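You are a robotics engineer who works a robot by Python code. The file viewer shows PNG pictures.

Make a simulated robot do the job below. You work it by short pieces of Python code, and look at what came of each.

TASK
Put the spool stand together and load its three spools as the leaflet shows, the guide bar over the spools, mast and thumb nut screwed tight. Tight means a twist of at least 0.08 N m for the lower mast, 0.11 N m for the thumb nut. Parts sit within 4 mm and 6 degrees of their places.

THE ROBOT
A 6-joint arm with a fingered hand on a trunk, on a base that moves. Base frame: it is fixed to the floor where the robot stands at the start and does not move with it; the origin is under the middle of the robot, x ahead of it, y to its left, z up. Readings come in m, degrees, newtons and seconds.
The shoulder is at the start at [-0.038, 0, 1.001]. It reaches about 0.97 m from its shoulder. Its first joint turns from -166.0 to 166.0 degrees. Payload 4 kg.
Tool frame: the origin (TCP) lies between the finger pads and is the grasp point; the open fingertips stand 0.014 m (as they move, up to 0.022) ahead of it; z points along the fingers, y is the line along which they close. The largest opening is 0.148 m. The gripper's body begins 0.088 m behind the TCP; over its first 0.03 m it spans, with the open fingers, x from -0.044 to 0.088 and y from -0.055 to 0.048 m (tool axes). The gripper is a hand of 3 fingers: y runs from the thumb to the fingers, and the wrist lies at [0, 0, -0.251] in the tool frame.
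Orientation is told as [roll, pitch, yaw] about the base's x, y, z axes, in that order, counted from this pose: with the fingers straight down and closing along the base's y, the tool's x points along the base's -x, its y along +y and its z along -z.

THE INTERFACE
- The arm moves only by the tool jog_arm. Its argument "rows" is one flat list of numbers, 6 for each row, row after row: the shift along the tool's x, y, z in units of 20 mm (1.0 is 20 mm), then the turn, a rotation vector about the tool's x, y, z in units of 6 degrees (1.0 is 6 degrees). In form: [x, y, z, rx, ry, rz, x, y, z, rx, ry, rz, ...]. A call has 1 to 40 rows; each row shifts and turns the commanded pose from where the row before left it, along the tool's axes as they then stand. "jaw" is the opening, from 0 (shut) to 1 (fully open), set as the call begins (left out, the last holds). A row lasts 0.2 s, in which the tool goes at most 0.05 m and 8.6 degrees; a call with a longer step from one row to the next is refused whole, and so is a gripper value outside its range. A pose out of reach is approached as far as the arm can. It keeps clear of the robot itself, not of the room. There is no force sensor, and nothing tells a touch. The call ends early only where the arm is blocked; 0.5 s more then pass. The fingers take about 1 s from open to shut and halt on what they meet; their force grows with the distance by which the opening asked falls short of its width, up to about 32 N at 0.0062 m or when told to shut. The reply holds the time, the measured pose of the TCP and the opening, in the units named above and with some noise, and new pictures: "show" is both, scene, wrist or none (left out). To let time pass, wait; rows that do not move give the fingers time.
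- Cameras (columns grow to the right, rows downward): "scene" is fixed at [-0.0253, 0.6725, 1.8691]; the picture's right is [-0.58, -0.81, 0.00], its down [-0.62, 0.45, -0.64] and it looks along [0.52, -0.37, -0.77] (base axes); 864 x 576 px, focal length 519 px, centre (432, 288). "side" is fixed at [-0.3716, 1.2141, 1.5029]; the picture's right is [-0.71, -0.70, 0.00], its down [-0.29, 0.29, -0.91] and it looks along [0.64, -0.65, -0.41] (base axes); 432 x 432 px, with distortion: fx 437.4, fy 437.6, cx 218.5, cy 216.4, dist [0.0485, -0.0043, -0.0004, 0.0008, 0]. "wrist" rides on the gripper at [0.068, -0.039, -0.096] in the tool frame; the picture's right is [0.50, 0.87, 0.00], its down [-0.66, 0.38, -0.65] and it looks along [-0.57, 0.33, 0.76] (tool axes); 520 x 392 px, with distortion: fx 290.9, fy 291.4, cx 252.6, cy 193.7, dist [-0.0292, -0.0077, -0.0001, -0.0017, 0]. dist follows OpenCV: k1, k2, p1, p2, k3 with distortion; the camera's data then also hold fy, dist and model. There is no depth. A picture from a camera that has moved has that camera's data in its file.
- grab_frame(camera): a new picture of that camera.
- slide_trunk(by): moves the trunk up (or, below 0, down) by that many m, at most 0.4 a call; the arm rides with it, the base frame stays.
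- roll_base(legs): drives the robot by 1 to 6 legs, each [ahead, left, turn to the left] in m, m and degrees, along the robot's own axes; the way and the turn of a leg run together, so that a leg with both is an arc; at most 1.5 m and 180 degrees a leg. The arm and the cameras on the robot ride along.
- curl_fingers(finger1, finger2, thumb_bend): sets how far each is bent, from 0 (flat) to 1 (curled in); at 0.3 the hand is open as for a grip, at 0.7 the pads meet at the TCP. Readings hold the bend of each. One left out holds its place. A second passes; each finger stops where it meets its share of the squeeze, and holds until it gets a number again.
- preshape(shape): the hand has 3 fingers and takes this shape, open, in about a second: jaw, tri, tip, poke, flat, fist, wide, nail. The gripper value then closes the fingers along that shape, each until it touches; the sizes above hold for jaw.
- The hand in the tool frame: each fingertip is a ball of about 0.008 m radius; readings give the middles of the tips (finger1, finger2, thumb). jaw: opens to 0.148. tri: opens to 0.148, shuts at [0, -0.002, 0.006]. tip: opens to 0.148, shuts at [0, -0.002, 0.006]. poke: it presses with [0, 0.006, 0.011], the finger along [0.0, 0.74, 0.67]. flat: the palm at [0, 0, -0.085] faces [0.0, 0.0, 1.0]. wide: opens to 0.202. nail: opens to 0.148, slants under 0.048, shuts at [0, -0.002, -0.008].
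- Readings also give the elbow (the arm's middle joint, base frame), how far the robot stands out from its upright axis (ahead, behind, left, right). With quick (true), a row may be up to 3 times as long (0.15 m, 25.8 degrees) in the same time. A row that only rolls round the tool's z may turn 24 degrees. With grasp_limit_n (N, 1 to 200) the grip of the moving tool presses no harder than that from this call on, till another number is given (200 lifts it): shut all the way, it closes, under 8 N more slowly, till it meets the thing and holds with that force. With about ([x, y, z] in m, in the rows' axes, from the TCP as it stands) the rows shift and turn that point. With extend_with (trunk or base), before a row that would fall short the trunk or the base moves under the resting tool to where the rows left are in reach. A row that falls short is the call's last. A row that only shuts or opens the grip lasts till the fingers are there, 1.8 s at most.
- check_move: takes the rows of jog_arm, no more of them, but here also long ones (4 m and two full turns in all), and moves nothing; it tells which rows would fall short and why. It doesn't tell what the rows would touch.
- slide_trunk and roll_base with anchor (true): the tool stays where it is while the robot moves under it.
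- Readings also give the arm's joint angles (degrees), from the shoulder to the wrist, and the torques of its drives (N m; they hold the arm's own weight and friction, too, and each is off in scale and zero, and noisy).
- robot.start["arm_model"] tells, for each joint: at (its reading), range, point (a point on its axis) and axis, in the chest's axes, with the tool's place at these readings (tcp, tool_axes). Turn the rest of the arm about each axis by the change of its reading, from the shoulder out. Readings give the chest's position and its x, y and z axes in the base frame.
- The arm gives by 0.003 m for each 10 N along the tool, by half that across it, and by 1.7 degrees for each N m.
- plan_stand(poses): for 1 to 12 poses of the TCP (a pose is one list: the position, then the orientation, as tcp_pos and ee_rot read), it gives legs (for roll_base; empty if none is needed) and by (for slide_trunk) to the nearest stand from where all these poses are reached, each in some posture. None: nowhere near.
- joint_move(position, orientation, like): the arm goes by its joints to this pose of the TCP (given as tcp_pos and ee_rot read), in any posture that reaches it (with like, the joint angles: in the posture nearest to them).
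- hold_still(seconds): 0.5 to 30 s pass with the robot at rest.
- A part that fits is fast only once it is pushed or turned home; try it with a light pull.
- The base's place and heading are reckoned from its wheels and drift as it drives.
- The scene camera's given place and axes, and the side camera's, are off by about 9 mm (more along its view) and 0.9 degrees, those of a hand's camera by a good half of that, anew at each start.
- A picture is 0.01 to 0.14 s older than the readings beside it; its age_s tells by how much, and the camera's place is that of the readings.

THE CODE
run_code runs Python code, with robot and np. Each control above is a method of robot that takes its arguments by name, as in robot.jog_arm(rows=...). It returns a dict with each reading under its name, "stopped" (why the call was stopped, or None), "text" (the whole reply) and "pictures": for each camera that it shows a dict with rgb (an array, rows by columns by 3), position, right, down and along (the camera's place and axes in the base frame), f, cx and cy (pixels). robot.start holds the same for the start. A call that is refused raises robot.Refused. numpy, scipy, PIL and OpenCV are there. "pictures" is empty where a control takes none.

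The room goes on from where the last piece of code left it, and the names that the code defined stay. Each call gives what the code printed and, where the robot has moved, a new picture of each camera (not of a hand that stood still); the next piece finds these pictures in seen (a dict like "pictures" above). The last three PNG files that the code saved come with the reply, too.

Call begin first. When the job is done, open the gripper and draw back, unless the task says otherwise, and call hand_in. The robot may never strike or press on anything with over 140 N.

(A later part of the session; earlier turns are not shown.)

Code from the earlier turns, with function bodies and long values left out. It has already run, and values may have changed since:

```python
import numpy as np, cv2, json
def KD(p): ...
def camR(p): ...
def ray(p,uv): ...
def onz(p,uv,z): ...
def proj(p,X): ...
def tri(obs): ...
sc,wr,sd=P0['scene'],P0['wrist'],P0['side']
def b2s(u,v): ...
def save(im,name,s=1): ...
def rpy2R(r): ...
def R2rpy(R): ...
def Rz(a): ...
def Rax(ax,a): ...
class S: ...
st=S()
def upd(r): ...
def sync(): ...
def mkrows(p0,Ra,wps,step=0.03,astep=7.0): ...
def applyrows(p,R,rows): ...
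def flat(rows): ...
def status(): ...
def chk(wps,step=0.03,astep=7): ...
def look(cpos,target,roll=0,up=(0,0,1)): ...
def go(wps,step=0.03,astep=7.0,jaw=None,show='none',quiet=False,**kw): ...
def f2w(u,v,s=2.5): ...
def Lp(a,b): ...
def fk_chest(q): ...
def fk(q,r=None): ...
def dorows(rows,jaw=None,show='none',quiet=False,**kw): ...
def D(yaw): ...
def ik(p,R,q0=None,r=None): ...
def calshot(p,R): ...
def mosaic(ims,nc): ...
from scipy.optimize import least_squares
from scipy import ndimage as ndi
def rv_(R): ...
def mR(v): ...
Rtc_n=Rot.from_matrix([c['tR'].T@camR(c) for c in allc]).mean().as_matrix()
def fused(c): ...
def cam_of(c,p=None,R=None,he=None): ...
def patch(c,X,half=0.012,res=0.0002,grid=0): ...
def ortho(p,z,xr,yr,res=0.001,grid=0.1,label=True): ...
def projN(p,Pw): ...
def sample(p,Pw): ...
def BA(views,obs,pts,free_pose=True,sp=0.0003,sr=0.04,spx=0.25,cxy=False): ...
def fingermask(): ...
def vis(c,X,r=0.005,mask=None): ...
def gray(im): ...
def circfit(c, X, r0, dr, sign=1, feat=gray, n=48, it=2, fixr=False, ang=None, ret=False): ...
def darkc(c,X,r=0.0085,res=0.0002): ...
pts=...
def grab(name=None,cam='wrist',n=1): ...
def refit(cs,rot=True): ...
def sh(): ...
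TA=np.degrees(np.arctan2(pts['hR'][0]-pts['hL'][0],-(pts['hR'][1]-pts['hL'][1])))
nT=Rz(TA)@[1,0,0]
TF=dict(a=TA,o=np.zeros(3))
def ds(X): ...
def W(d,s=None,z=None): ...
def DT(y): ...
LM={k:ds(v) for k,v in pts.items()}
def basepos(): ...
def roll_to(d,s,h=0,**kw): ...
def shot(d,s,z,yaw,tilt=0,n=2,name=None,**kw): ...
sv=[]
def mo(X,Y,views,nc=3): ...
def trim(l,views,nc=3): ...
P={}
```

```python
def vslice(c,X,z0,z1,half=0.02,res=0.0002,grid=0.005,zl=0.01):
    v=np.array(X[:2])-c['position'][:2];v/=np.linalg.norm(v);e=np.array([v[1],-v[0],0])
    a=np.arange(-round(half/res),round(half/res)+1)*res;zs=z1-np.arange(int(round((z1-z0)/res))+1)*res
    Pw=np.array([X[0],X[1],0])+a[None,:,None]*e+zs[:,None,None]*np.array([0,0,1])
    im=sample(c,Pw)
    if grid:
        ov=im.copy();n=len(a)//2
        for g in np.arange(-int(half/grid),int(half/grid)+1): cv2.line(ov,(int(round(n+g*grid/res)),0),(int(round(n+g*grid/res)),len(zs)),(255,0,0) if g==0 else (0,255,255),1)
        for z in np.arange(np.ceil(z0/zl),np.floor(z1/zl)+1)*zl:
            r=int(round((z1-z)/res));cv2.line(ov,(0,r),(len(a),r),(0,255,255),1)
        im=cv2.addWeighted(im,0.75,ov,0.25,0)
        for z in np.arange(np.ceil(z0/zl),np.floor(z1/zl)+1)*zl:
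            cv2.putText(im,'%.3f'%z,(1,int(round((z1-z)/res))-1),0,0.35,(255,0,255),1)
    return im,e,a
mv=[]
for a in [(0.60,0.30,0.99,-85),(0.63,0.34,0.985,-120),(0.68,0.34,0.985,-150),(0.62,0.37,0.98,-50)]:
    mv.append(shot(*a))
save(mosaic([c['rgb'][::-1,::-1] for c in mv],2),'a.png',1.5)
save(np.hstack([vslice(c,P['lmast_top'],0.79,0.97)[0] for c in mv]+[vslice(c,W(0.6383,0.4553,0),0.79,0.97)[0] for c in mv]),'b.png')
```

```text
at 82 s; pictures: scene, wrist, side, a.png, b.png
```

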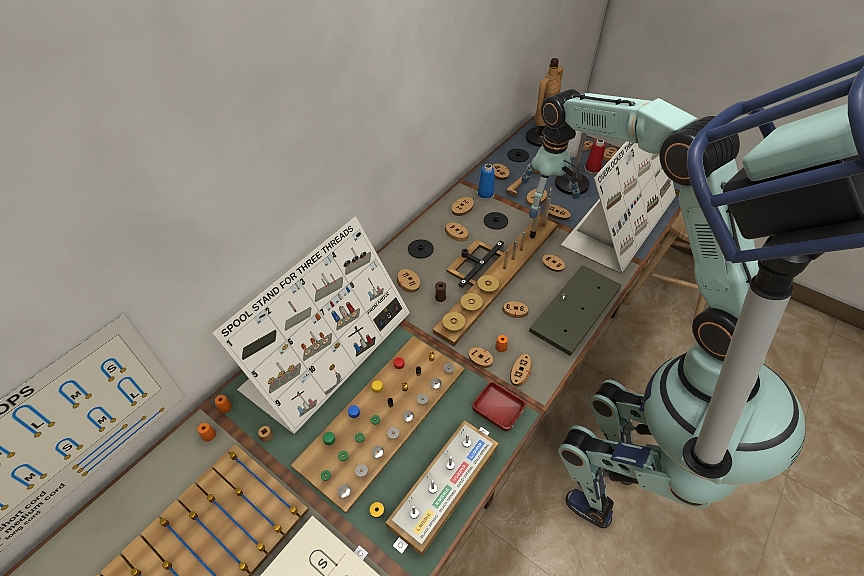

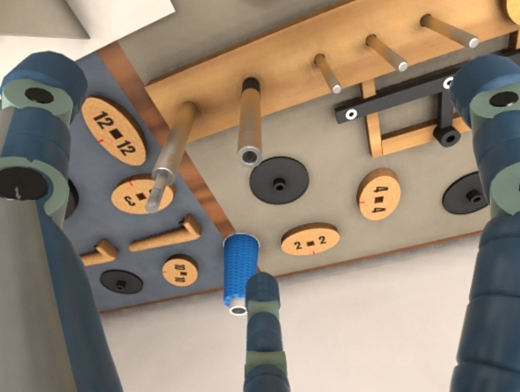

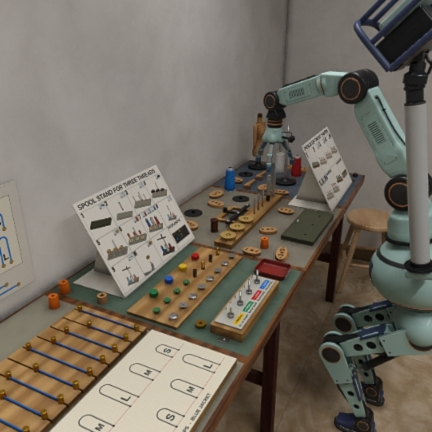

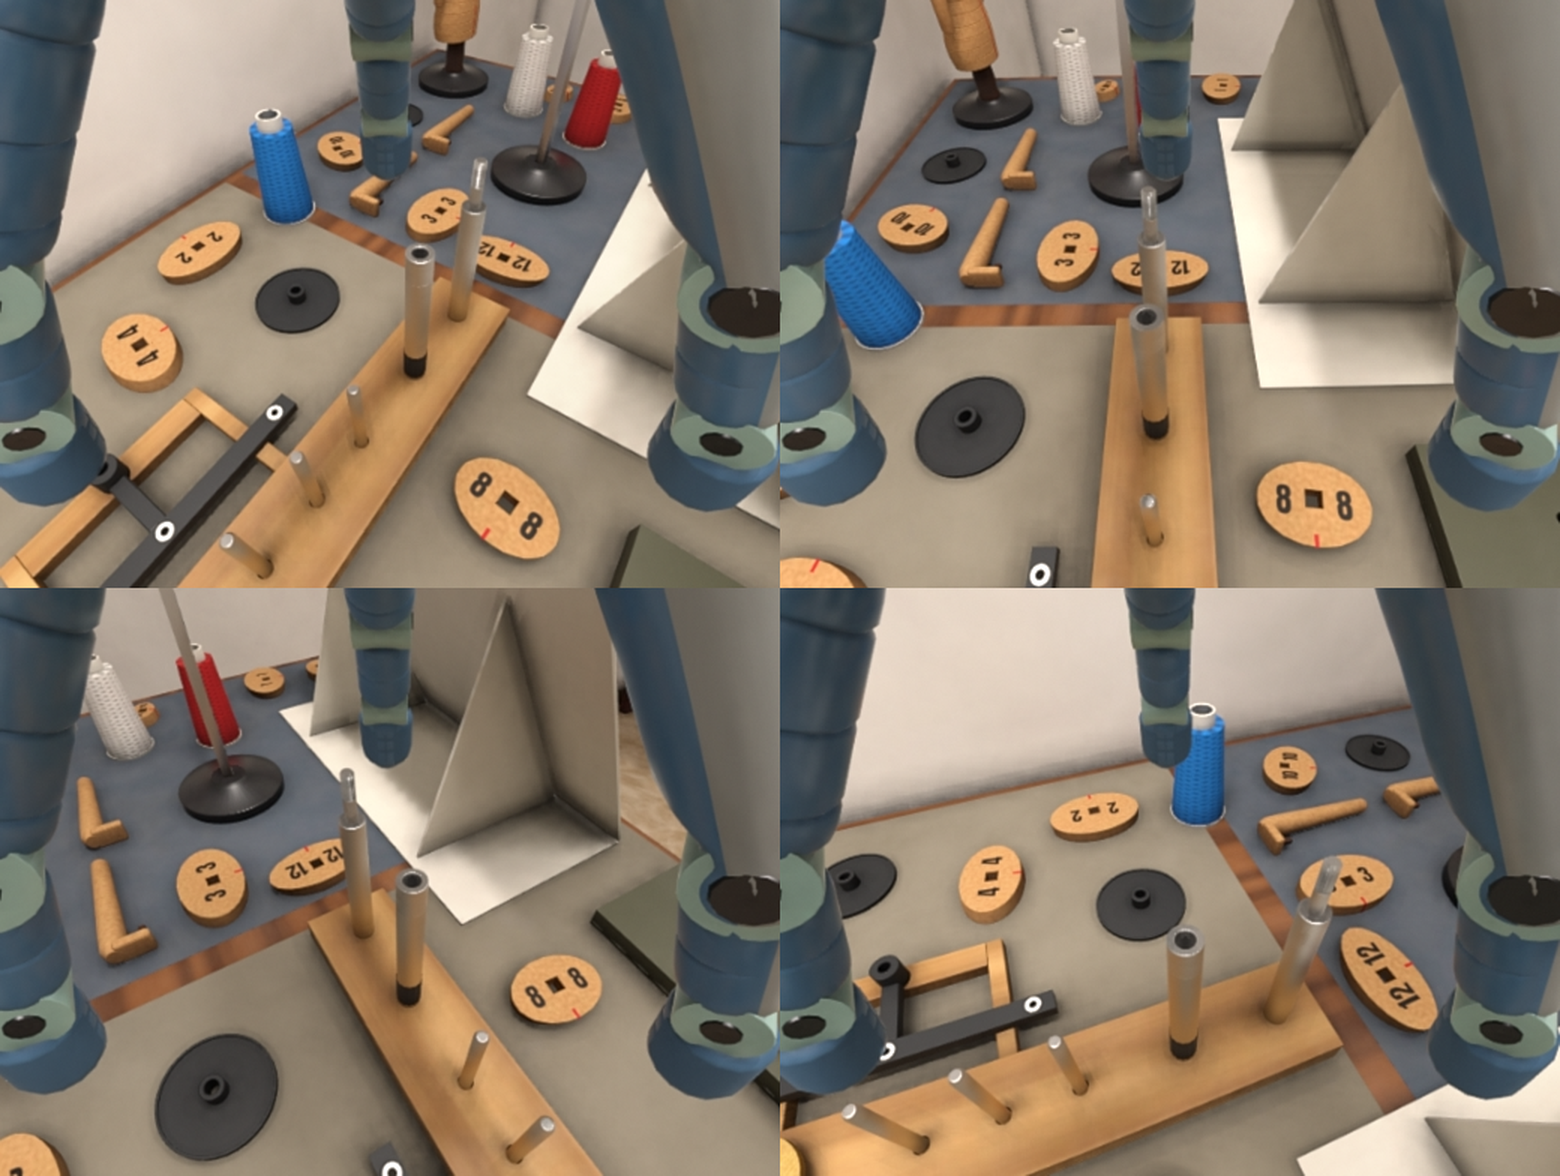

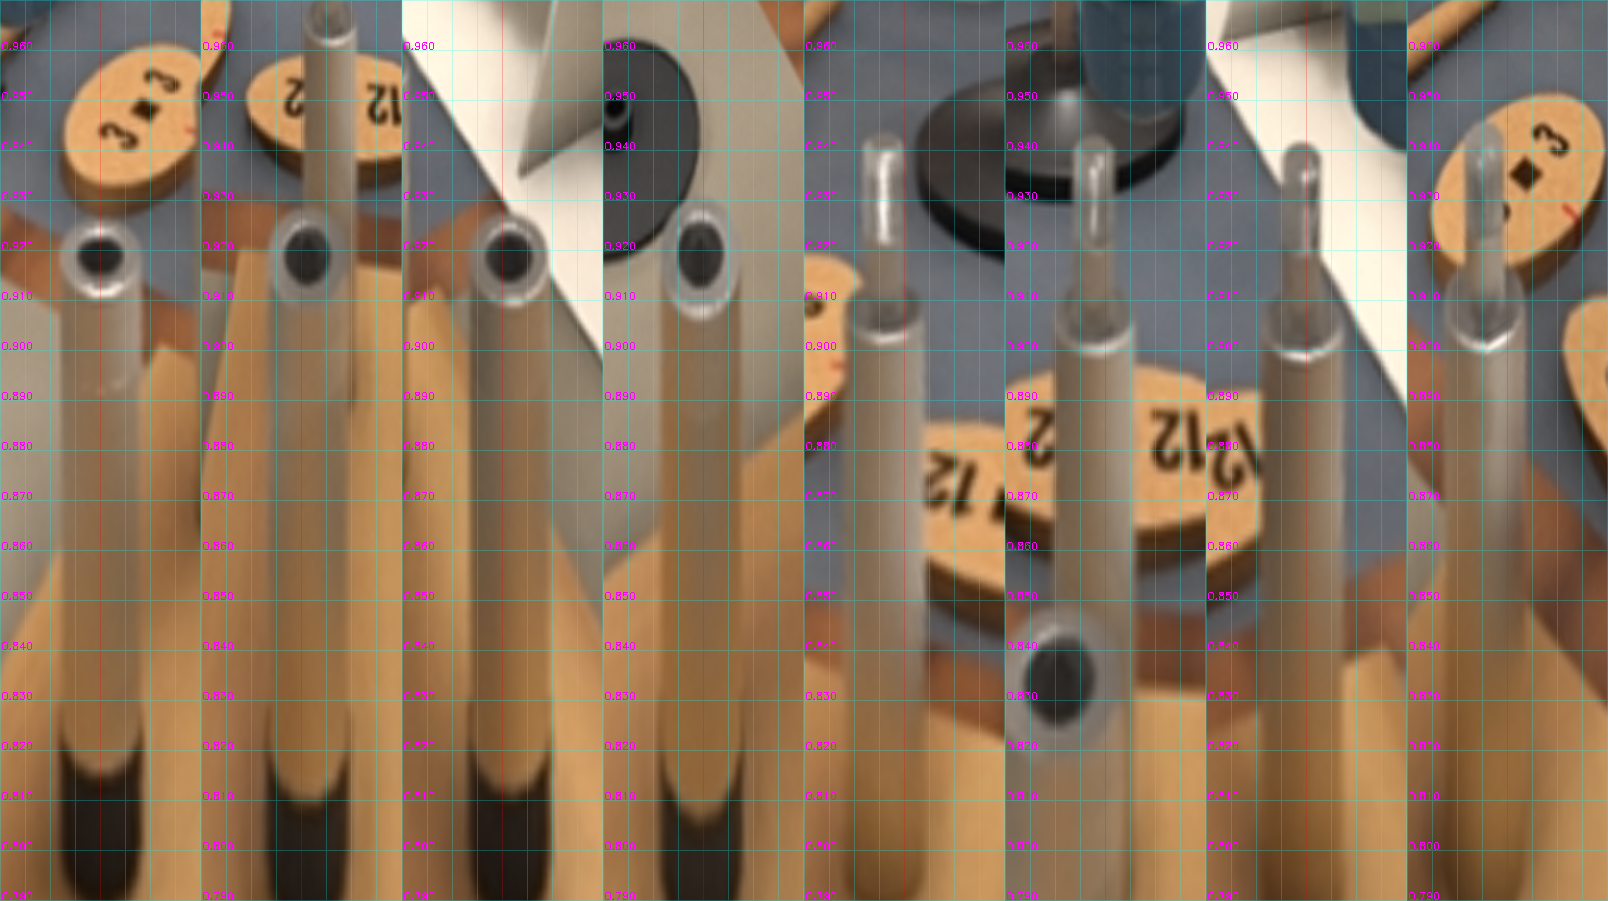

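```python
def circ3(views,X,r0,dr,sign=1,feat=gray,fixz=False,mask=None,verbose=True,emax=0.35,**kw):
    X=np.array(X,float)
    for it in range(3):
        ob=[];rs=[];Ys=[]
        for c in views:
            if not vis(c,X,r0,mask): continue
            Y,r,e=circfit(c,X,r0,dr,sign,feat,**kw)
            if e>emax: continue
            ob.append((c,proj(c,Y)));rs.append(r);Ys.append(Y)
        if len(ob)==0: print('none');return X,None
        if fixz or len(ob)<2:
            X=np.mean(Ys,0);e=np.linalg.norm(np.array(Ys)-X,axis=1)
        else: X,e=tri(ob)
    if verbose: print('circ',ds(X),'r',np.round(np.array(rs)*1e3,2),'res',np.round(e*1e3,2))
    return X,np.mean(rs)
P['lmast_top'],_=circ3(mv,P['lmast_top']+[0,0,0.0004],0.0045,0.002)
pv=[]
for a in [(0.52,0.25,0.97,-30),(0.43,0.235,0.89,-30),(0.45,0.22,0.88,-100),(0.47,0.23,0.88,-170),(0.47,0.24,0.88,-240),(0.44,0.25,0.88,40)]:
    if a[3]==40: go((W(0.45,0.22,0.9),DT(-100)),quiet=True)
    pv.append(shot(*a))
refit(mv+pv)
for k in ('hL','hM','hR'): P[k],_=circ3(pv,W(LM[k]+[-0.0027,0.001,0]),0.0042,0.003)
save(mosaic([c['rgb'][::-1,::-1] for c in pv],3),'a.png')
save(np.hstack([vslice(c,P['hM']+0.06*nT,0.79,0.83,0.012,0.0001,0.002,0.005)[0] for c in pv]),'b.png')
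```

```text
circ [0.6395 0.3863 0.9203] r [4.31 4.49 4.45 4.49] res [0.13 0.59 0.54 0.57]
refit [-0.0852 -0.2381 -0.8005] [ 0.06   -0.0097  0.073 ]
circ [0.3955 0.1448 0.8012] r [4.18 4.05 4.01] res [0.29 0.43 0.67]
circ [0.3954 0.2366 0.8011] r [4.27 4.19 4.05 4.11 4.17] res [0.5  0.57 0.24 0.65 0.38]
circ [0.3948 0.3282 0.8013] r [4.2  3.94 3.96 4.12] res [0.46 0.62 0.16 0.33]
at 99 s; pictures: scene, wrist, side, a.png, b.png
```

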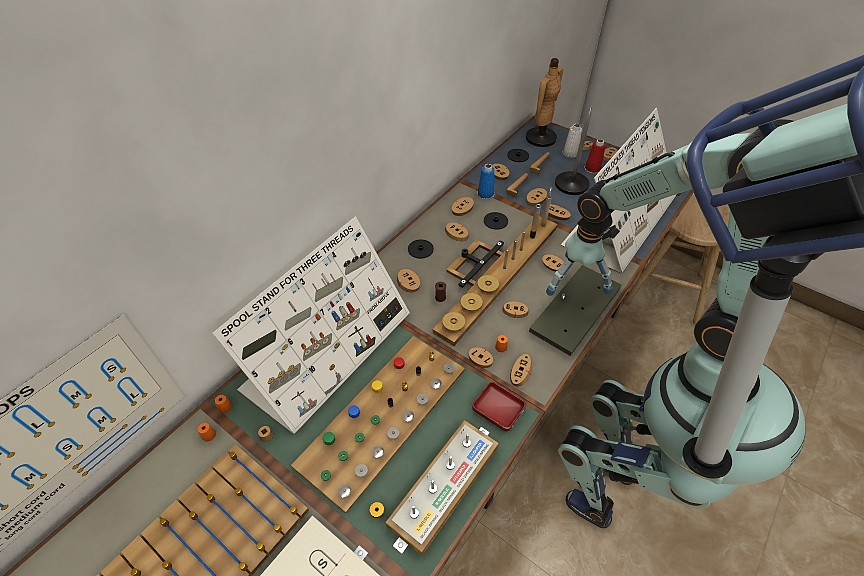

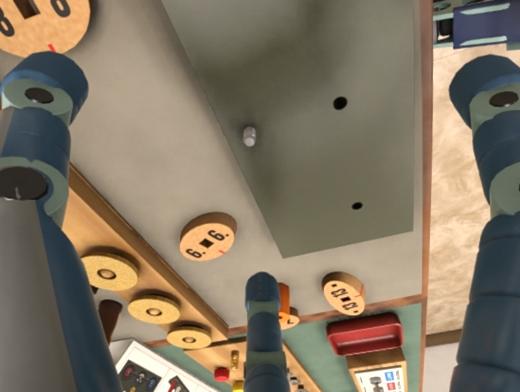

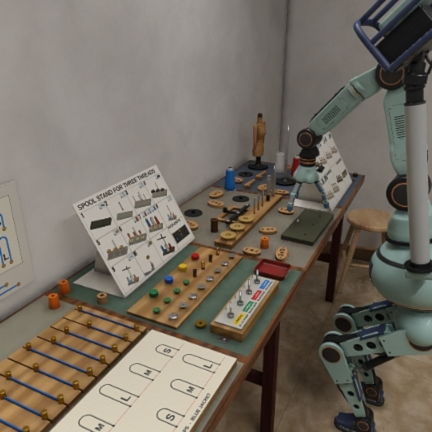

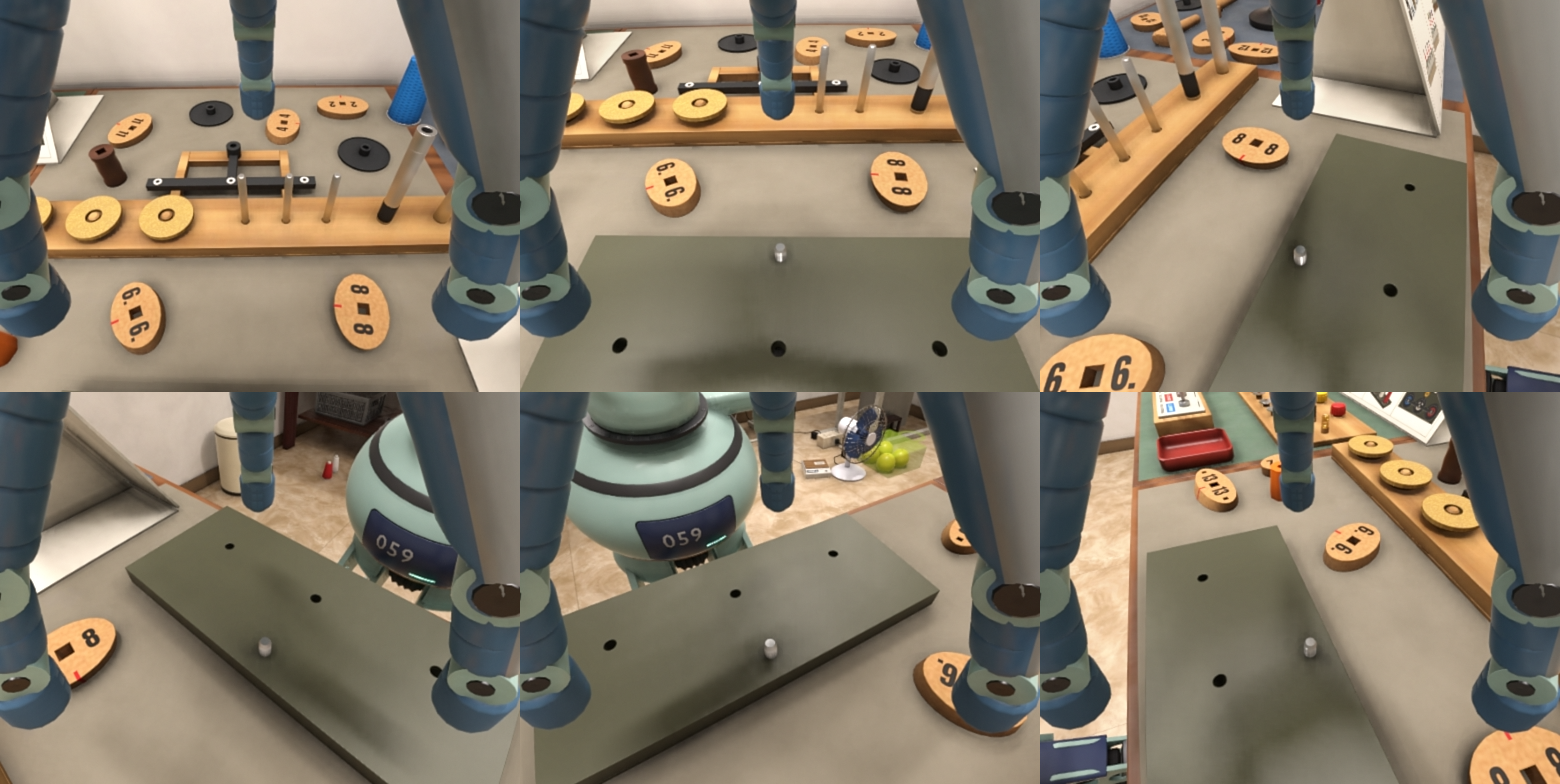

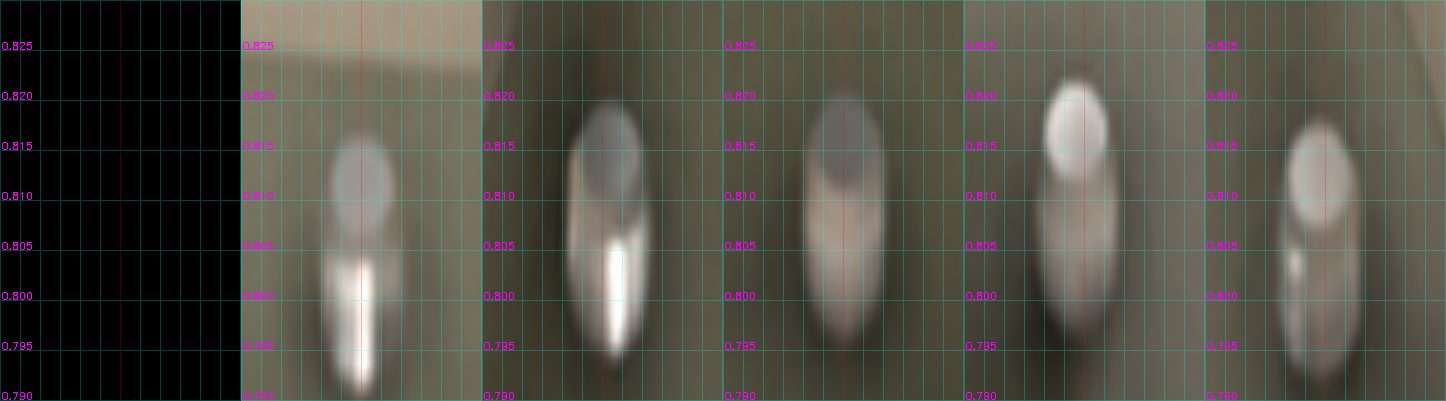

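```python
def sidefit(c,X,z0,z1,r,dr=0.003,res=0.0001):
    im,e,a=vslice(c,X,z0,z1,r+dr+0.001,res,0)
    g=im.astype(float).mean(0)
    dg=np.linalg.norm(ndi.gaussian_filter1d(g,2.5,axis=0,order=1),axis=1)
    best=None
    for w in np.arange(r-0.0004,r+0.00041,0.00005):
        o=np.arange(-dr,dr,0.00002);sL=np.interp(o-w,a,dg);sR=np.interp(o+w,a,dg);scv=np.sqrt(sL)+np.sqrt(sR)
        k=scv.argmax()
        if best is None or scv[k]>best[0]: best=(scv[k],o[k],w)
    return e,best[1],best[2]
def axisfit(views,X,z0,z1,r,dr=0.003,verbose=True):
    X=np.array(X,float)
    for it in range(2):
        fs=[sidefit(c,X,z0,z1,r,dr) for c in views]
        A=np.array([f[0][:2] for f in fs]);b=np.array([f[1] for f in fs])
        s=least_squares(lambda x:np.r_[(A@x-b)*1e3,x*10],[0,0],loss='soft_l1',f_scale=0.4);X[:2]+=s.x
    if verbose: print('axis',ds(X),'res',np.round(s.fun[:-2],2),'r',np.round([f[2]*1e3 for f in fs],2))
    return X
stud=axisfit(pv[1:],P['hM']+0.059*nT,0.802,0.811,0.004)
stop,_=circ3(pv[1:],[stud[0],stud[1],0.8135],0.0031,0.0012,-1)
a1=axisfit(mv,P['lmast_top'],0.802,0.812,0.008);a2=axisfit(mv,P['lmast_top'],0.89,0.915,0.008)
go((W(0.52,0.2,1.0),DT(-60)))
ims=[]
for j in (0.3,0.108,0.0):
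    r=dorows([[0]*6],jaw=j);print(r['fingertips'],r['bend']);x=grab();ims.append(x['rgb'])
    if j==0.3: ims.append(cv2.resize(grab(cam='side')['rgb'][100:230,210:383],(520,392),interpolation=cv2.INTER_CUBIC))
save(mosaic(ims,2),'a.png',1.5)
```

```text
axis [0.4547 0.2369 0.8011] res [0.16 0.14 0.09 0.21 0.11] r [3.95 3.95 3.9  3.9  3.9 ]
circ [0.4545 0.2368 0.8137] r [3.01 3.47 4.03 3.06 3.02] res [0.39 0.56 0.82 1.08 0.2 ]
axis [0.6391 0.3865 0.9203] res [ 0.3  -0.2   0.01 -0.11] r [8.  8.3 8.2 8.1]
axis [0.6391 0.3863 0.9203] res [ 0.26 -0.29  0.08 -0.05] r [8.05 8.   8.05 7.85]
t 102.5 p [ 0.5571 -0.0415  1.0008] rpy [-0.1, -0.3, -43.3] err mm [1.6 0.5 0.8] deg [-0.28 -0.15 -0.01] open 0.1479 q [-3.9, -0.9, 0.0, 104.6, -1.3, 65.1, -26.1] stop None
t 104.7 p [ 0.5569 -0.0418  1.0006] rpy [-0.2, -0.3, -43.3] err mm [1.4 0.2 0.6] deg [-0.35 -0.08 -0.01] open 0.0434 q [-3.9, -0.9, 0.0, 104.6, -1.2, 65.0, -26.3] stop None
[[0.0251, 0.0135, 0.0064], [-0.0252, 0.0138, 0.0065], [0.0002, -0.0314, 0.0063]] [0.59, 0.59, 0.58]
t 106.2 p [ 0.557  -0.0418  1.0006] rpy [-0.2, -0.3, -43.3] err mm [1.5 0.2 0.6] deg [-0.35 -0.08 -0.01] open 0.0155 q [-3.9, -0.9, 0.0, 104.6, -1.2, 65.0, -26.3] stop None
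[[0.0127, 0.0068, 0.0051], [-0.0132, 0.0059, 0.0053], [-0.0003, -0.0157, 0.0065]] [0.67, 0.67, 0.66]
t 107.3 p [ 0.5569 -0.0418  1.0006] rpy [-0.2, -0.3, -43.3] err mm [1.4 0.2 0.6] deg [-0.35 -0.08 -0.01] open 0.0 q [-3.9, -0.9, 0.0, 104.6, -1.2, 65.0, -26.3] stop None
[[0.0046, 0.0041, 0.0063], [-0.005, 0.004, 0.0066], [-0.0003, -0.0048, 0.0056]] [0.71, 0.7, 0.7]
at 107 s; pictures: scene, wrist, side, a.png
```

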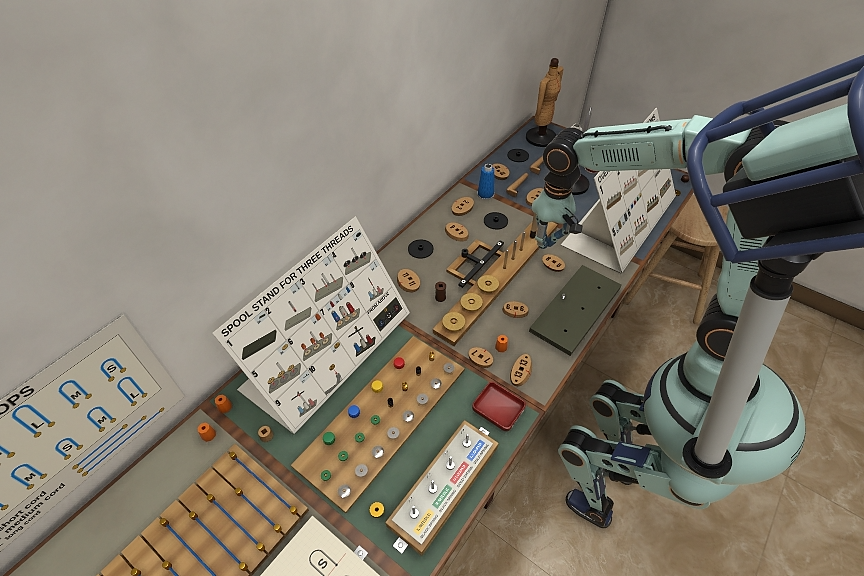

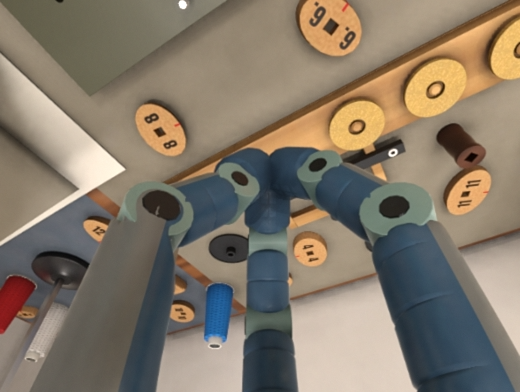

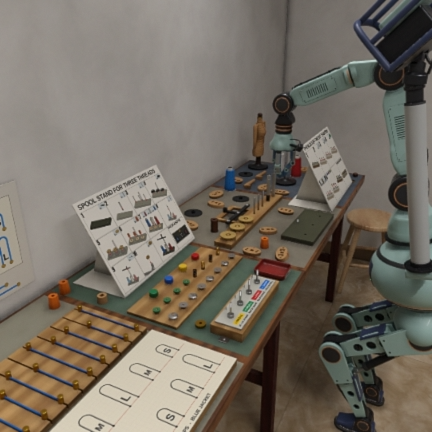

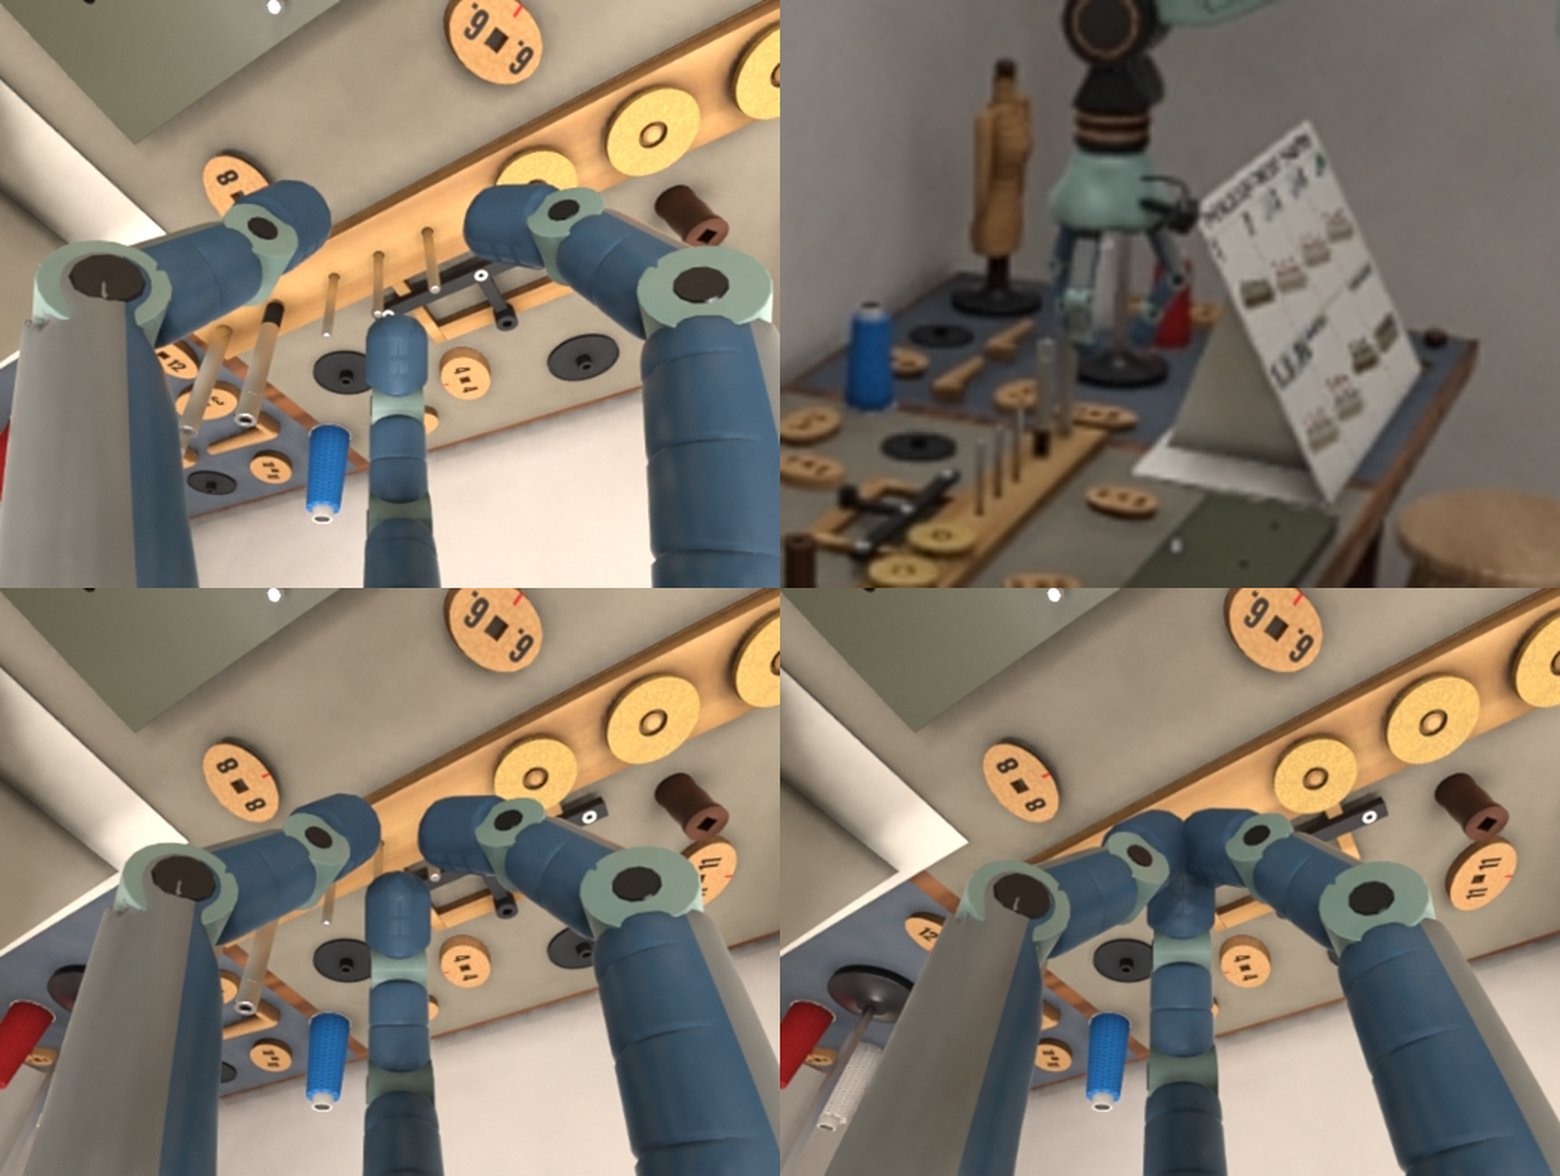

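```python
def J(w): return float(np.clip(w/0.148,0,1))
def settle(p,R,n=1,name=None):
    # go, measure, correct the commanded-pose belief, go again
    go((p,R),quiet=True)
    for i in range(n):
        c=grab()
        dR=c['fR']@st.cR.T; st.cR=mR(0.6*rv_(dR))@st.cR; st.cp=st.cp+0.6*(c['fp']-st.cp)
        go((p,R),quiet=True)
    c=grab(name,n=2); print('settle err mm',np.round((c['fp']-p)*1e3,2),'deg',np.round(np.degrees(rv_(c['fR']@R.T)),2)); return c
def tipc(r=None):
    t=np.array((r or st.r)['fingertips'])
    A=2*(t[1:,:2]-t[0,:2]);b=(t[1:,:2]**2).sum(1)-(t[0,:2]**2).sum();c=np.linalg.solve(A,b)
    return np.r_[c,t[:,2].mean()],np.linalg.norm(t[0,:2]-c)
def mark(c,Xs,col=(255,0,0),s=3,im=None):
    if im is None: im=cv2.resize(c['rgb'],None,fx=s,fy=s,interpolation=cv2.INTER_CUBIC)
    for uv in projN(c,np.atleast_2d(Xs)):
        cv2.circle(im,(int(round(((uv[0]+.5)*s-.5)*16)),int(round(((uv[1]+.5)*s-.5)*16))),20,col,-1,cv2.LINE_AA,4)
    return im
def ring(X,r,n=24,R=np.eye(3)):
    th=np.linspace(0,2*np.pi,n,endpoint=False);return np.array(X)+r*np.c_[np.cos(th),np.sin(th),0*th]@R.T
LMp=(a1+a2)/2
Rg=DT(-60)
go((np.r_[LMp[:2],1.0],Rg),jaw=J(0.04))
c=settle(np.r_[LMp[:2],0.95],Rg)
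save(mark(c,ring(np.r_[LMp[:2],0.9203],0.008),s=2),'a.png')
c=settle(np.r_[LMp[:2],0.902],Rg)
save(mark(c,ring(np.r_[LMp[:2],0.9203],0.008),s=2),'b.png')
print(tipc())
```

```text
t 109.5 p [ 0.7234 -0.1866  0.9991] rpy [-0.2, -0.2, -43.3] err mm [ 0.2 -0.3 -0.9] deg [-0.28 -0.01 -0.01] open 0.0399 q [17.9, 21.5, 0.0, 71.9, 3.3, 75.8, -49.0] stop None
settle err mm [-0.41 -1.07 -0.25] deg [0.41 0.04 0.02]
settle err mm [ 0.42 -1.1  -0.51] deg [-0.32  0.01  0.14]
(array([0.0005, 0.    , 0.0059]), np.float64(0.02832638207915627))
at 112 s; pictures: scene, wrist, side, a.png, b.png
```

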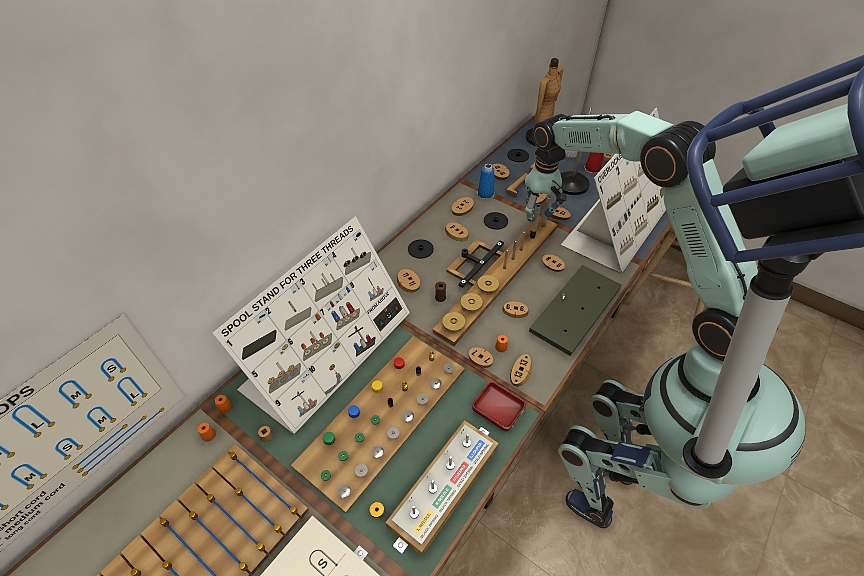

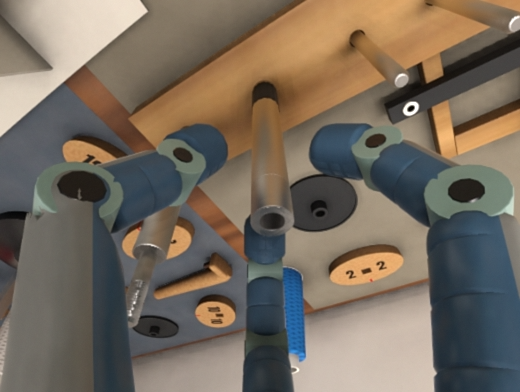

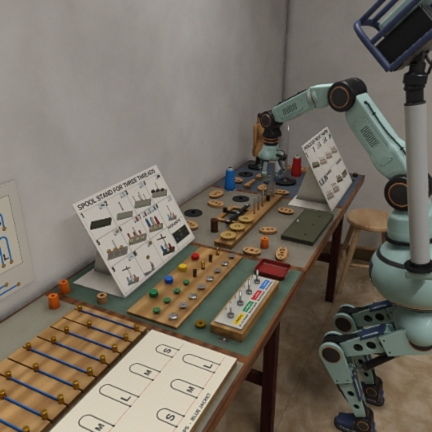

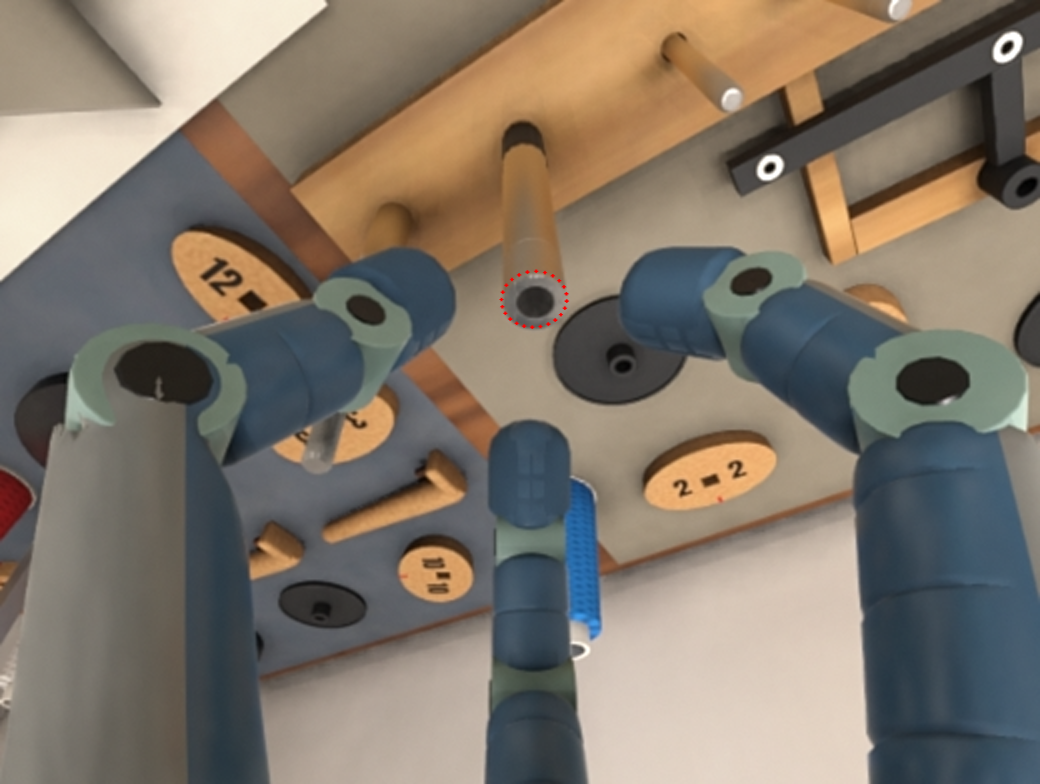

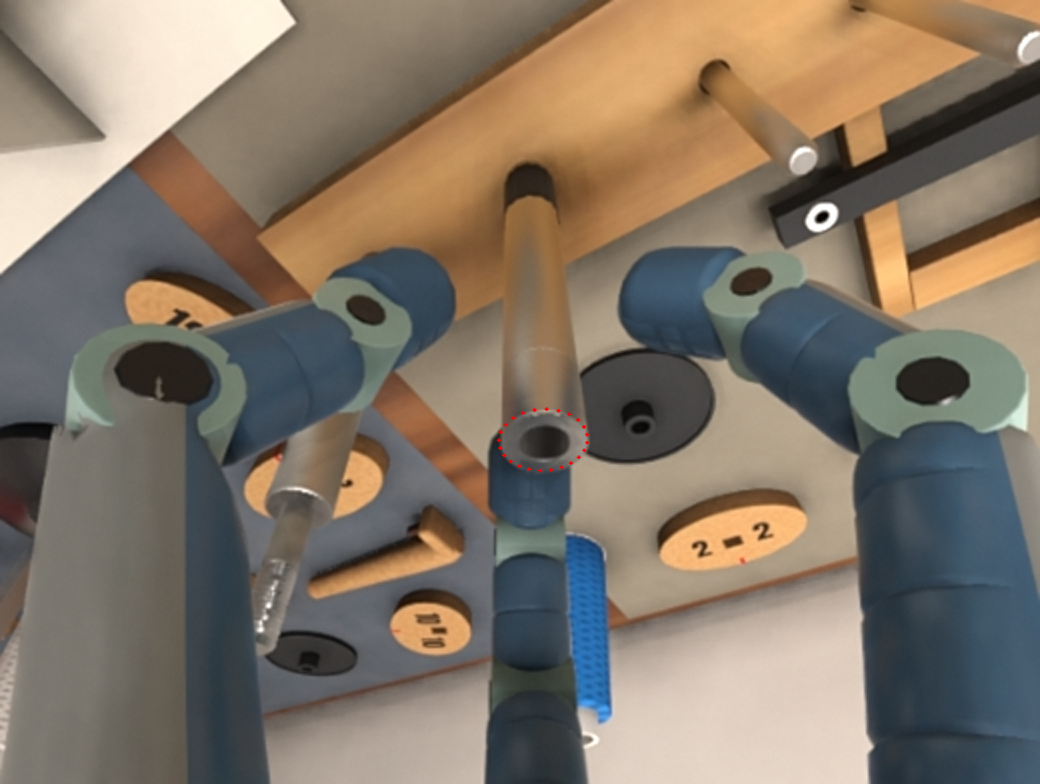

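```python
top=np.r_[LMp[:2],0.9203]
def vis_err(c):
    Y,r,e=circfit(c,top,0.0045,0.002); return c['fp']+(top-Y)   # TCP place by vision
base=st.cp.copy()
for dlt in [(0,0),(0,0.5),(0,1),(0,1.5),(0,2),(0,1.5),(0,1),(0,0.5),(0,0),(0,-0.5),(0,0),(0.5,0),(1,0),(1.5,0),(1,0),(0.5,0),(0,0),(-0.5,0),(0,0)]:
    go((base+np.r_[dlt,0]*1e-3,Rg),quiet=True);c=grab()
    print(dlt,'fused',np.round((c['fp']-base)*1e3,2),'vis',np.round((vis_err(c)-base)*1e3,2)[:2],'rot',np.round(np.degrees(rv_(c['fR']@Rg.T)),2),st.r['t'])
```

```text
(0, 0) fused [ 0.42 -1.15 -0.48] vis [-0.1  -1.32] rot [-0.32  0.    0.09] 112.6
(0, 0.5) fused [-0.5  -0.32 -0.02] vis [-1.46 -0.66] rot [-0.3  -0.04  0.07] 113.0
(0, 1) fused [-0.43 -0.32  0.02] vis [-1.42 -0.6 ] rot [-0.3  -0.04  0.06] 113.3
(0, 1.5) fused [ 0.72  0.97 -0.13] vis [-0.52  0.23] rot [-0.29 -0.01  0.06] 113.8
(0, 2) fused [ 0.68  0.94 -0.14] vis [-0.55  0.25] rot [-0.28 -0.01  0.07] 114.1
(0, 1.5) fused [ 0.68  0.94 -0.14] vis [-0.6   0.25] rot [-0.28 -0.01  0.07] 114.4
(0, 1) fused [-0.14  0.12  1.84] vis [-2.24 -0.33] rot [-0.31 -0.04  0.09] 114.9
(0, 0.5) fused [-0.13  0.16  1.8 ] vis [-0.56 -0.52] rot [-0.31 -0.04  0.09] 115.2
(0, 0) fused [-0.13  0.19  1.84] vis [-0.55 -0.47] rot [-0.31 -0.04  0.09] 115.5
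(0, -0.5) fused [-0.83 -0.86  1.38] vis [-2.48 -1.28] rot [-0.32 -0.03  0.06] 115.9
(0, 0) fused [-0.79 -0.86  1.41] vis [-2.47 -1.28] rot [-0.32 -0.03  0.06] 116.2
(0.5, 0) fused [-0.35 -0.51  1.13] vis [-0.85 -1.2 ] rot [-0.33 -0.04  0.07] 116.9
(1, 0) fused [-0.34 -0.56  1.51] vis [-1.39 -1.29] rot [-0.33 -0.08  0.07] 117.1
(1.5, 0) fused [ 1.   -1.53  1.32] vis [-0.35 -1.87] rot [-0.33 -0.    0.1 ] 117.5
(1, 0) fused [ 0.94 -1.53  1.34] vis [-0.42 -1.9 ] rot [-0.33 -0.    0.1 ] 117.8
(0.5, 0) fused [-0.58 -0.63 -0.06] vis [-0.96 -1.37] rot [-0.35 -0.    0.08] 118.2
(0, 0) fused [-0.54 -0.63 -0.02] vis [-0.83 -1.37] rot [-0.35 -0.01  0.08] 118.5
(-0.5, 0) fused [-2.14 -1.17 -0.  ] vis [-2.67 -1.54] rot [-0.31 -0.02  0.1 ] 118.9
(0, 0) fused [-0.03 -1.03  0.58] vis [-1.76 -1.4 ] rot [-0.33 -0.07  0.04] 119.7
at 120 s; pictures: scene, wrist, side
```

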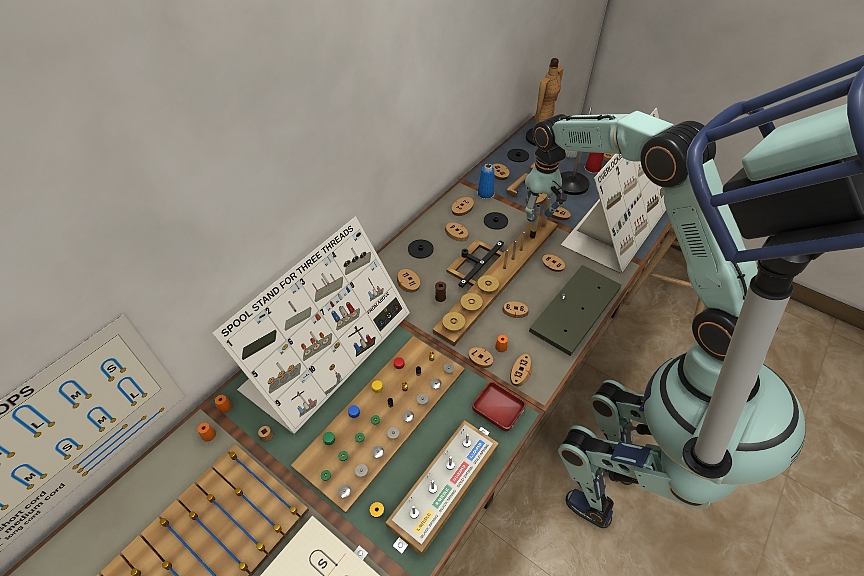

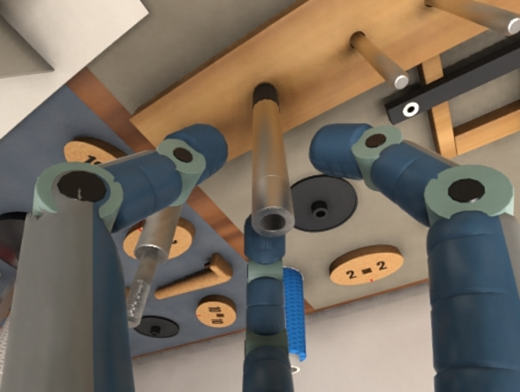

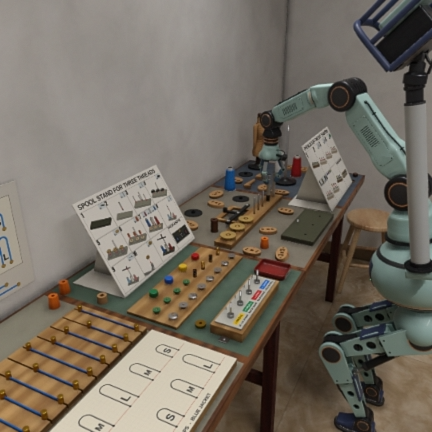

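```python
def g8(c): return cv2.cvtColor(c['rgb'],cv2.COLOR_RGB2GRAY)
def hold(t=0.5): return upd(robot.hold_still(seconds=t))
hold();ref=grab(n=2)
m=np.zeros((392,520),'u1');m[:110]=255;m[:,240:290]=0;m[:90,345:]=0;m[170:290,290:400]=255;m[235:335,140:240]=255
p0=cv2.goodFeaturesToTrack(g8(ref),80,0.02,6,mask=m)
X0=np.array([onz(ref,u[0],0.79) for u in p0]);p0=np.vstack([p0,np.array([[proj(ref,top)]],'f4')]);X0=np.vstack([X0,top])
def vo(c):
    p1,ok,_=cv2.calcOpticalFlowPyrLK(g8(ref),g8(c),p0,None,winSize=(19,19),maxLevel=2)
    wt=np.ones(len(p0));wt[-1]=4
    def f(x): 
        cc=cam_of(c,ref['fp']+x[:3]*1e-3,mR(np.radians(x[3:]))@ref['fR']);return ((projN(cc,X0)-p1[:,0])*wt[:,None]).ravel()
    return least_squares(f,np.zeros(6),loss='soft_l1',f_scale=0.1).x
for dlt in [(0,0),(0,0.4),(0,0.8),(0,1.2),(0,1.6),(0,1.2),(0,0.8),(0,0.4),(0,0),(0.4,0),(0.8,0),(0.4,0),(0,0)]:
    q=base+np.r_[dlt,0]*1e-3
    go([(q+[0,0,0.008],Rg),(q,Rg)],quiet=True,step=0.004);c0=grab();hold();c=grab()
    print(dlt,'fused',np.round((c['fp']-base)*1e3,2),'vo0',np.round(vo(c0),2)[:3],'vo',np.round(vo(c),2),'rot',np.round(np.degrees(rv_(c['fR']@Rg.T)),2))
```

```text
(0, 0) fused [ 0.04 -1.1   0.62] vo0 [0.16 0.19 0.12] vo [ 0.03  0.07  0.19 -0.04  0.03  0.01] rot [-0.33 -0.07  0.04]
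(0, 0.4) fused [ 0.21 -1.08  0.94] vo0 [0.08 0.08 0.36] vo [ 0.26  0.11  0.44 -0.07  0.07  0.01] rot [-0.33 -0.07  0.04]
(0, 0.8) fused [-0.57  0.27  0.84] vo0 [0.14 1.17 0.76] vo [0.16 1.16 0.53 0.01 0.02 0.01] rot [-0.33 -0.03  0.08]
(0, 1.2) fused [-0.55 -0.09  1.47] vo0 [0.28 1.15 1.22] vo [ 0.27  1.19  1.17 -0.02  0.04  0.02] rot [-0.31 -0.04  0.05]
(0, 1.6) fused [-0.8   1.2   0.69] vo0 [-0.02  2.19  0.55] vo [ 0.05  2.31  0.87 -0.03  0.08  0.03] rot [-0.27 -0.03  0.07]
(0, 1.2) fused [-0.4  -0.36  1.24] vo0 [0.45 1.17 0.58] vo [ 0.48  1.17  0.76 -0.05  0.07  0.03] rot [-0.3  -0.05  0.05]
(0, 0.8) fused [-0.5  -0.29  1.21] vo0 [0.27 1.26 0.55] vo [ 0.33  1.32  0.68 -0.05  0.07  0.02] rot [-0.3  -0.05  0.05]
(0, 0.4) fused [-0.53 -0.26  1.44] vo0 [0.22 1.18 0.77] vo [ 0.18  1.23  0.9  -0.01  0.03  0.02] rot [-0.3  -0.05  0.05]
(0, 0) fused [-0.22 -1.12  1.04] vo0 [-0.    0.27  0.91] vo [ 0.    0.21  0.95 -0.03  0.02  0.01] rot [-0.33 -0.04  0.05]
(0.4, 0) fused [ 0.08 -0.41  1.1 ] vo0 [0.42 0.74 0.73] vo [ 0.41  0.67  0.77 -0.01  0.02  0.01] rot [-0.33 -0.04  0.09]
(0.8, 0) fused [ 0.39 -0.9   1.75] vo0 [1.04 0.28 1.1 ] vo [ 0.84  0.22  1.09  0.   -0.    0.01] rot [-0.33 -0.08  0.07]
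(0.4, 0) fused [ 0.36 -0.93  1.65] vo0 [0.95 0.35 1.02] vo [ 0.83  0.17  0.84  0.02 -0.01  0.01] rot [-0.33 -0.08  0.07]
(0, 0) fused [-0.8  -0.32  2.59] vo0 [-0.    0.89  1.96] vo [-0.07  0.87  2.08 -0.04  0.04  0.01] rot [-0.32 -0.07  0.11]
at 144 s; pictures: scene, wrist, side
```

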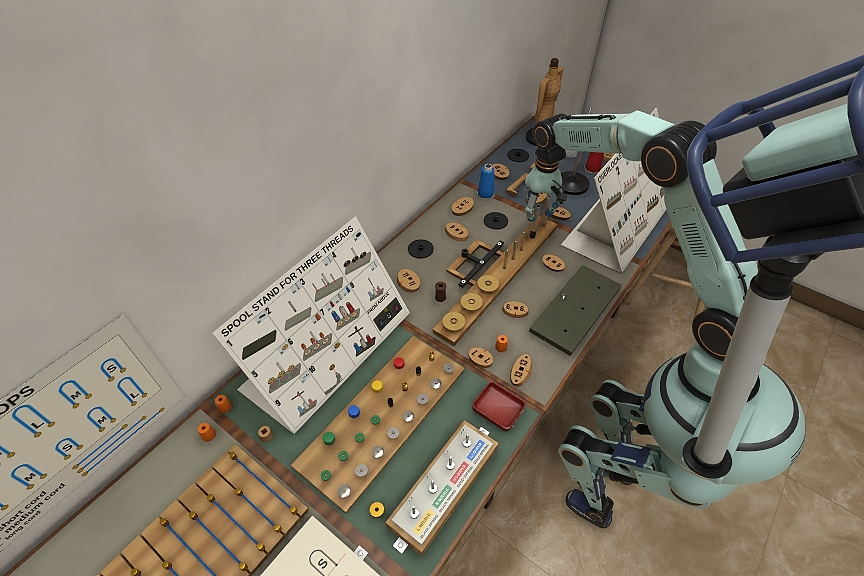

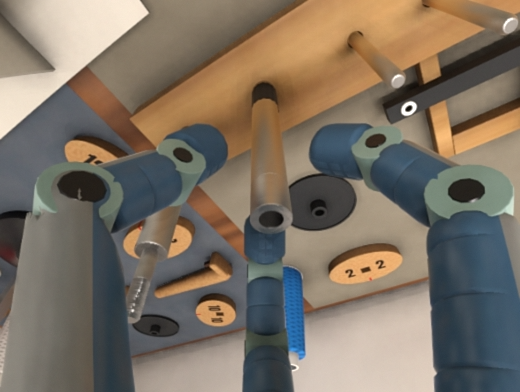

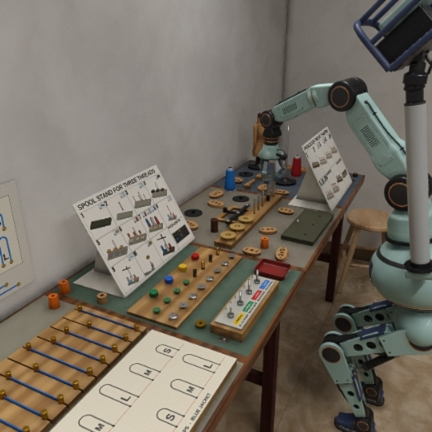

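```python
def nudge(p,gain=1.0):
    c=grab(); st.cp=st.cp+gain*(c['fp']-st.cp); go((p,st.cR),quiet=True)
nudge(np.r_[LMp[:2],0.902])
c=grab();print((c['fp']-np.r_[LMp[:2],0.902])*1e3)
r=dorows([[0]*6],jaw=0.0,grasp_limit_n=20);print(r['fingertips'],tipc(),r['joint torques'])
g0=grab(n=2)
go((st.cp+[0,0,0.03],st.cR),step=0.004);print(st.r['fingertips'],tipc(),st.r['joint torques'])
g1=grab(n=2)
save(np.hstack([g0['rgb'][40:260,170:370],g1['rgb'][40:260,170:370]]),'a.png',4)
```

```text
[ 0.2393 -1.231  -0.2532]
t 146.6 p [ 0.7242 -0.1871  0.9015] rpy [-0.2, -0.2, -43.2] err mm [ 1.  -0.8 -0.5] deg [-0.28 -0.01  0.09] open 0.0123 q [17.4, 25.6, 0.0, 81.4, 3.4, 62.1, -49.2] stop None
[[0.0122, 0.0065, 0.0051], [-0.0119, 0.0057, 0.0054], [0.0001, -0.0092, 0.0044]] (array([0.0002, 0.0032, 0.005 ]), np.float64(0.012400874815473228)) [1.03, -19.71, 0.25, -7.58, -0.02, 0.0, -0.04]
t 148.7 p [ 0.7232 -0.187   0.9302] rpy [-0.2, -0.2, -43.2] err mm [-0.  -0.7 -1.8] deg [-0.28 -0.01  0.09] open 0.0122 q [17.5, 24.0, 0.0, 78.9, 3.3, 66.2, -49.1] stop None
[[0.0122, 0.0065, 0.0051], [-0.0127, 0.0076, 0.0054], [0.0001, -0.0092, 0.0044]] (array([-0.0004,  0.0037,  0.005 ]), np.float64(0.01290627231359058)) [1.38, -19.65, 0.15, -7.85, 0.0, 0.15, -0.04]
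at 149 s; pictures: scene, wrist, side, a.png
```

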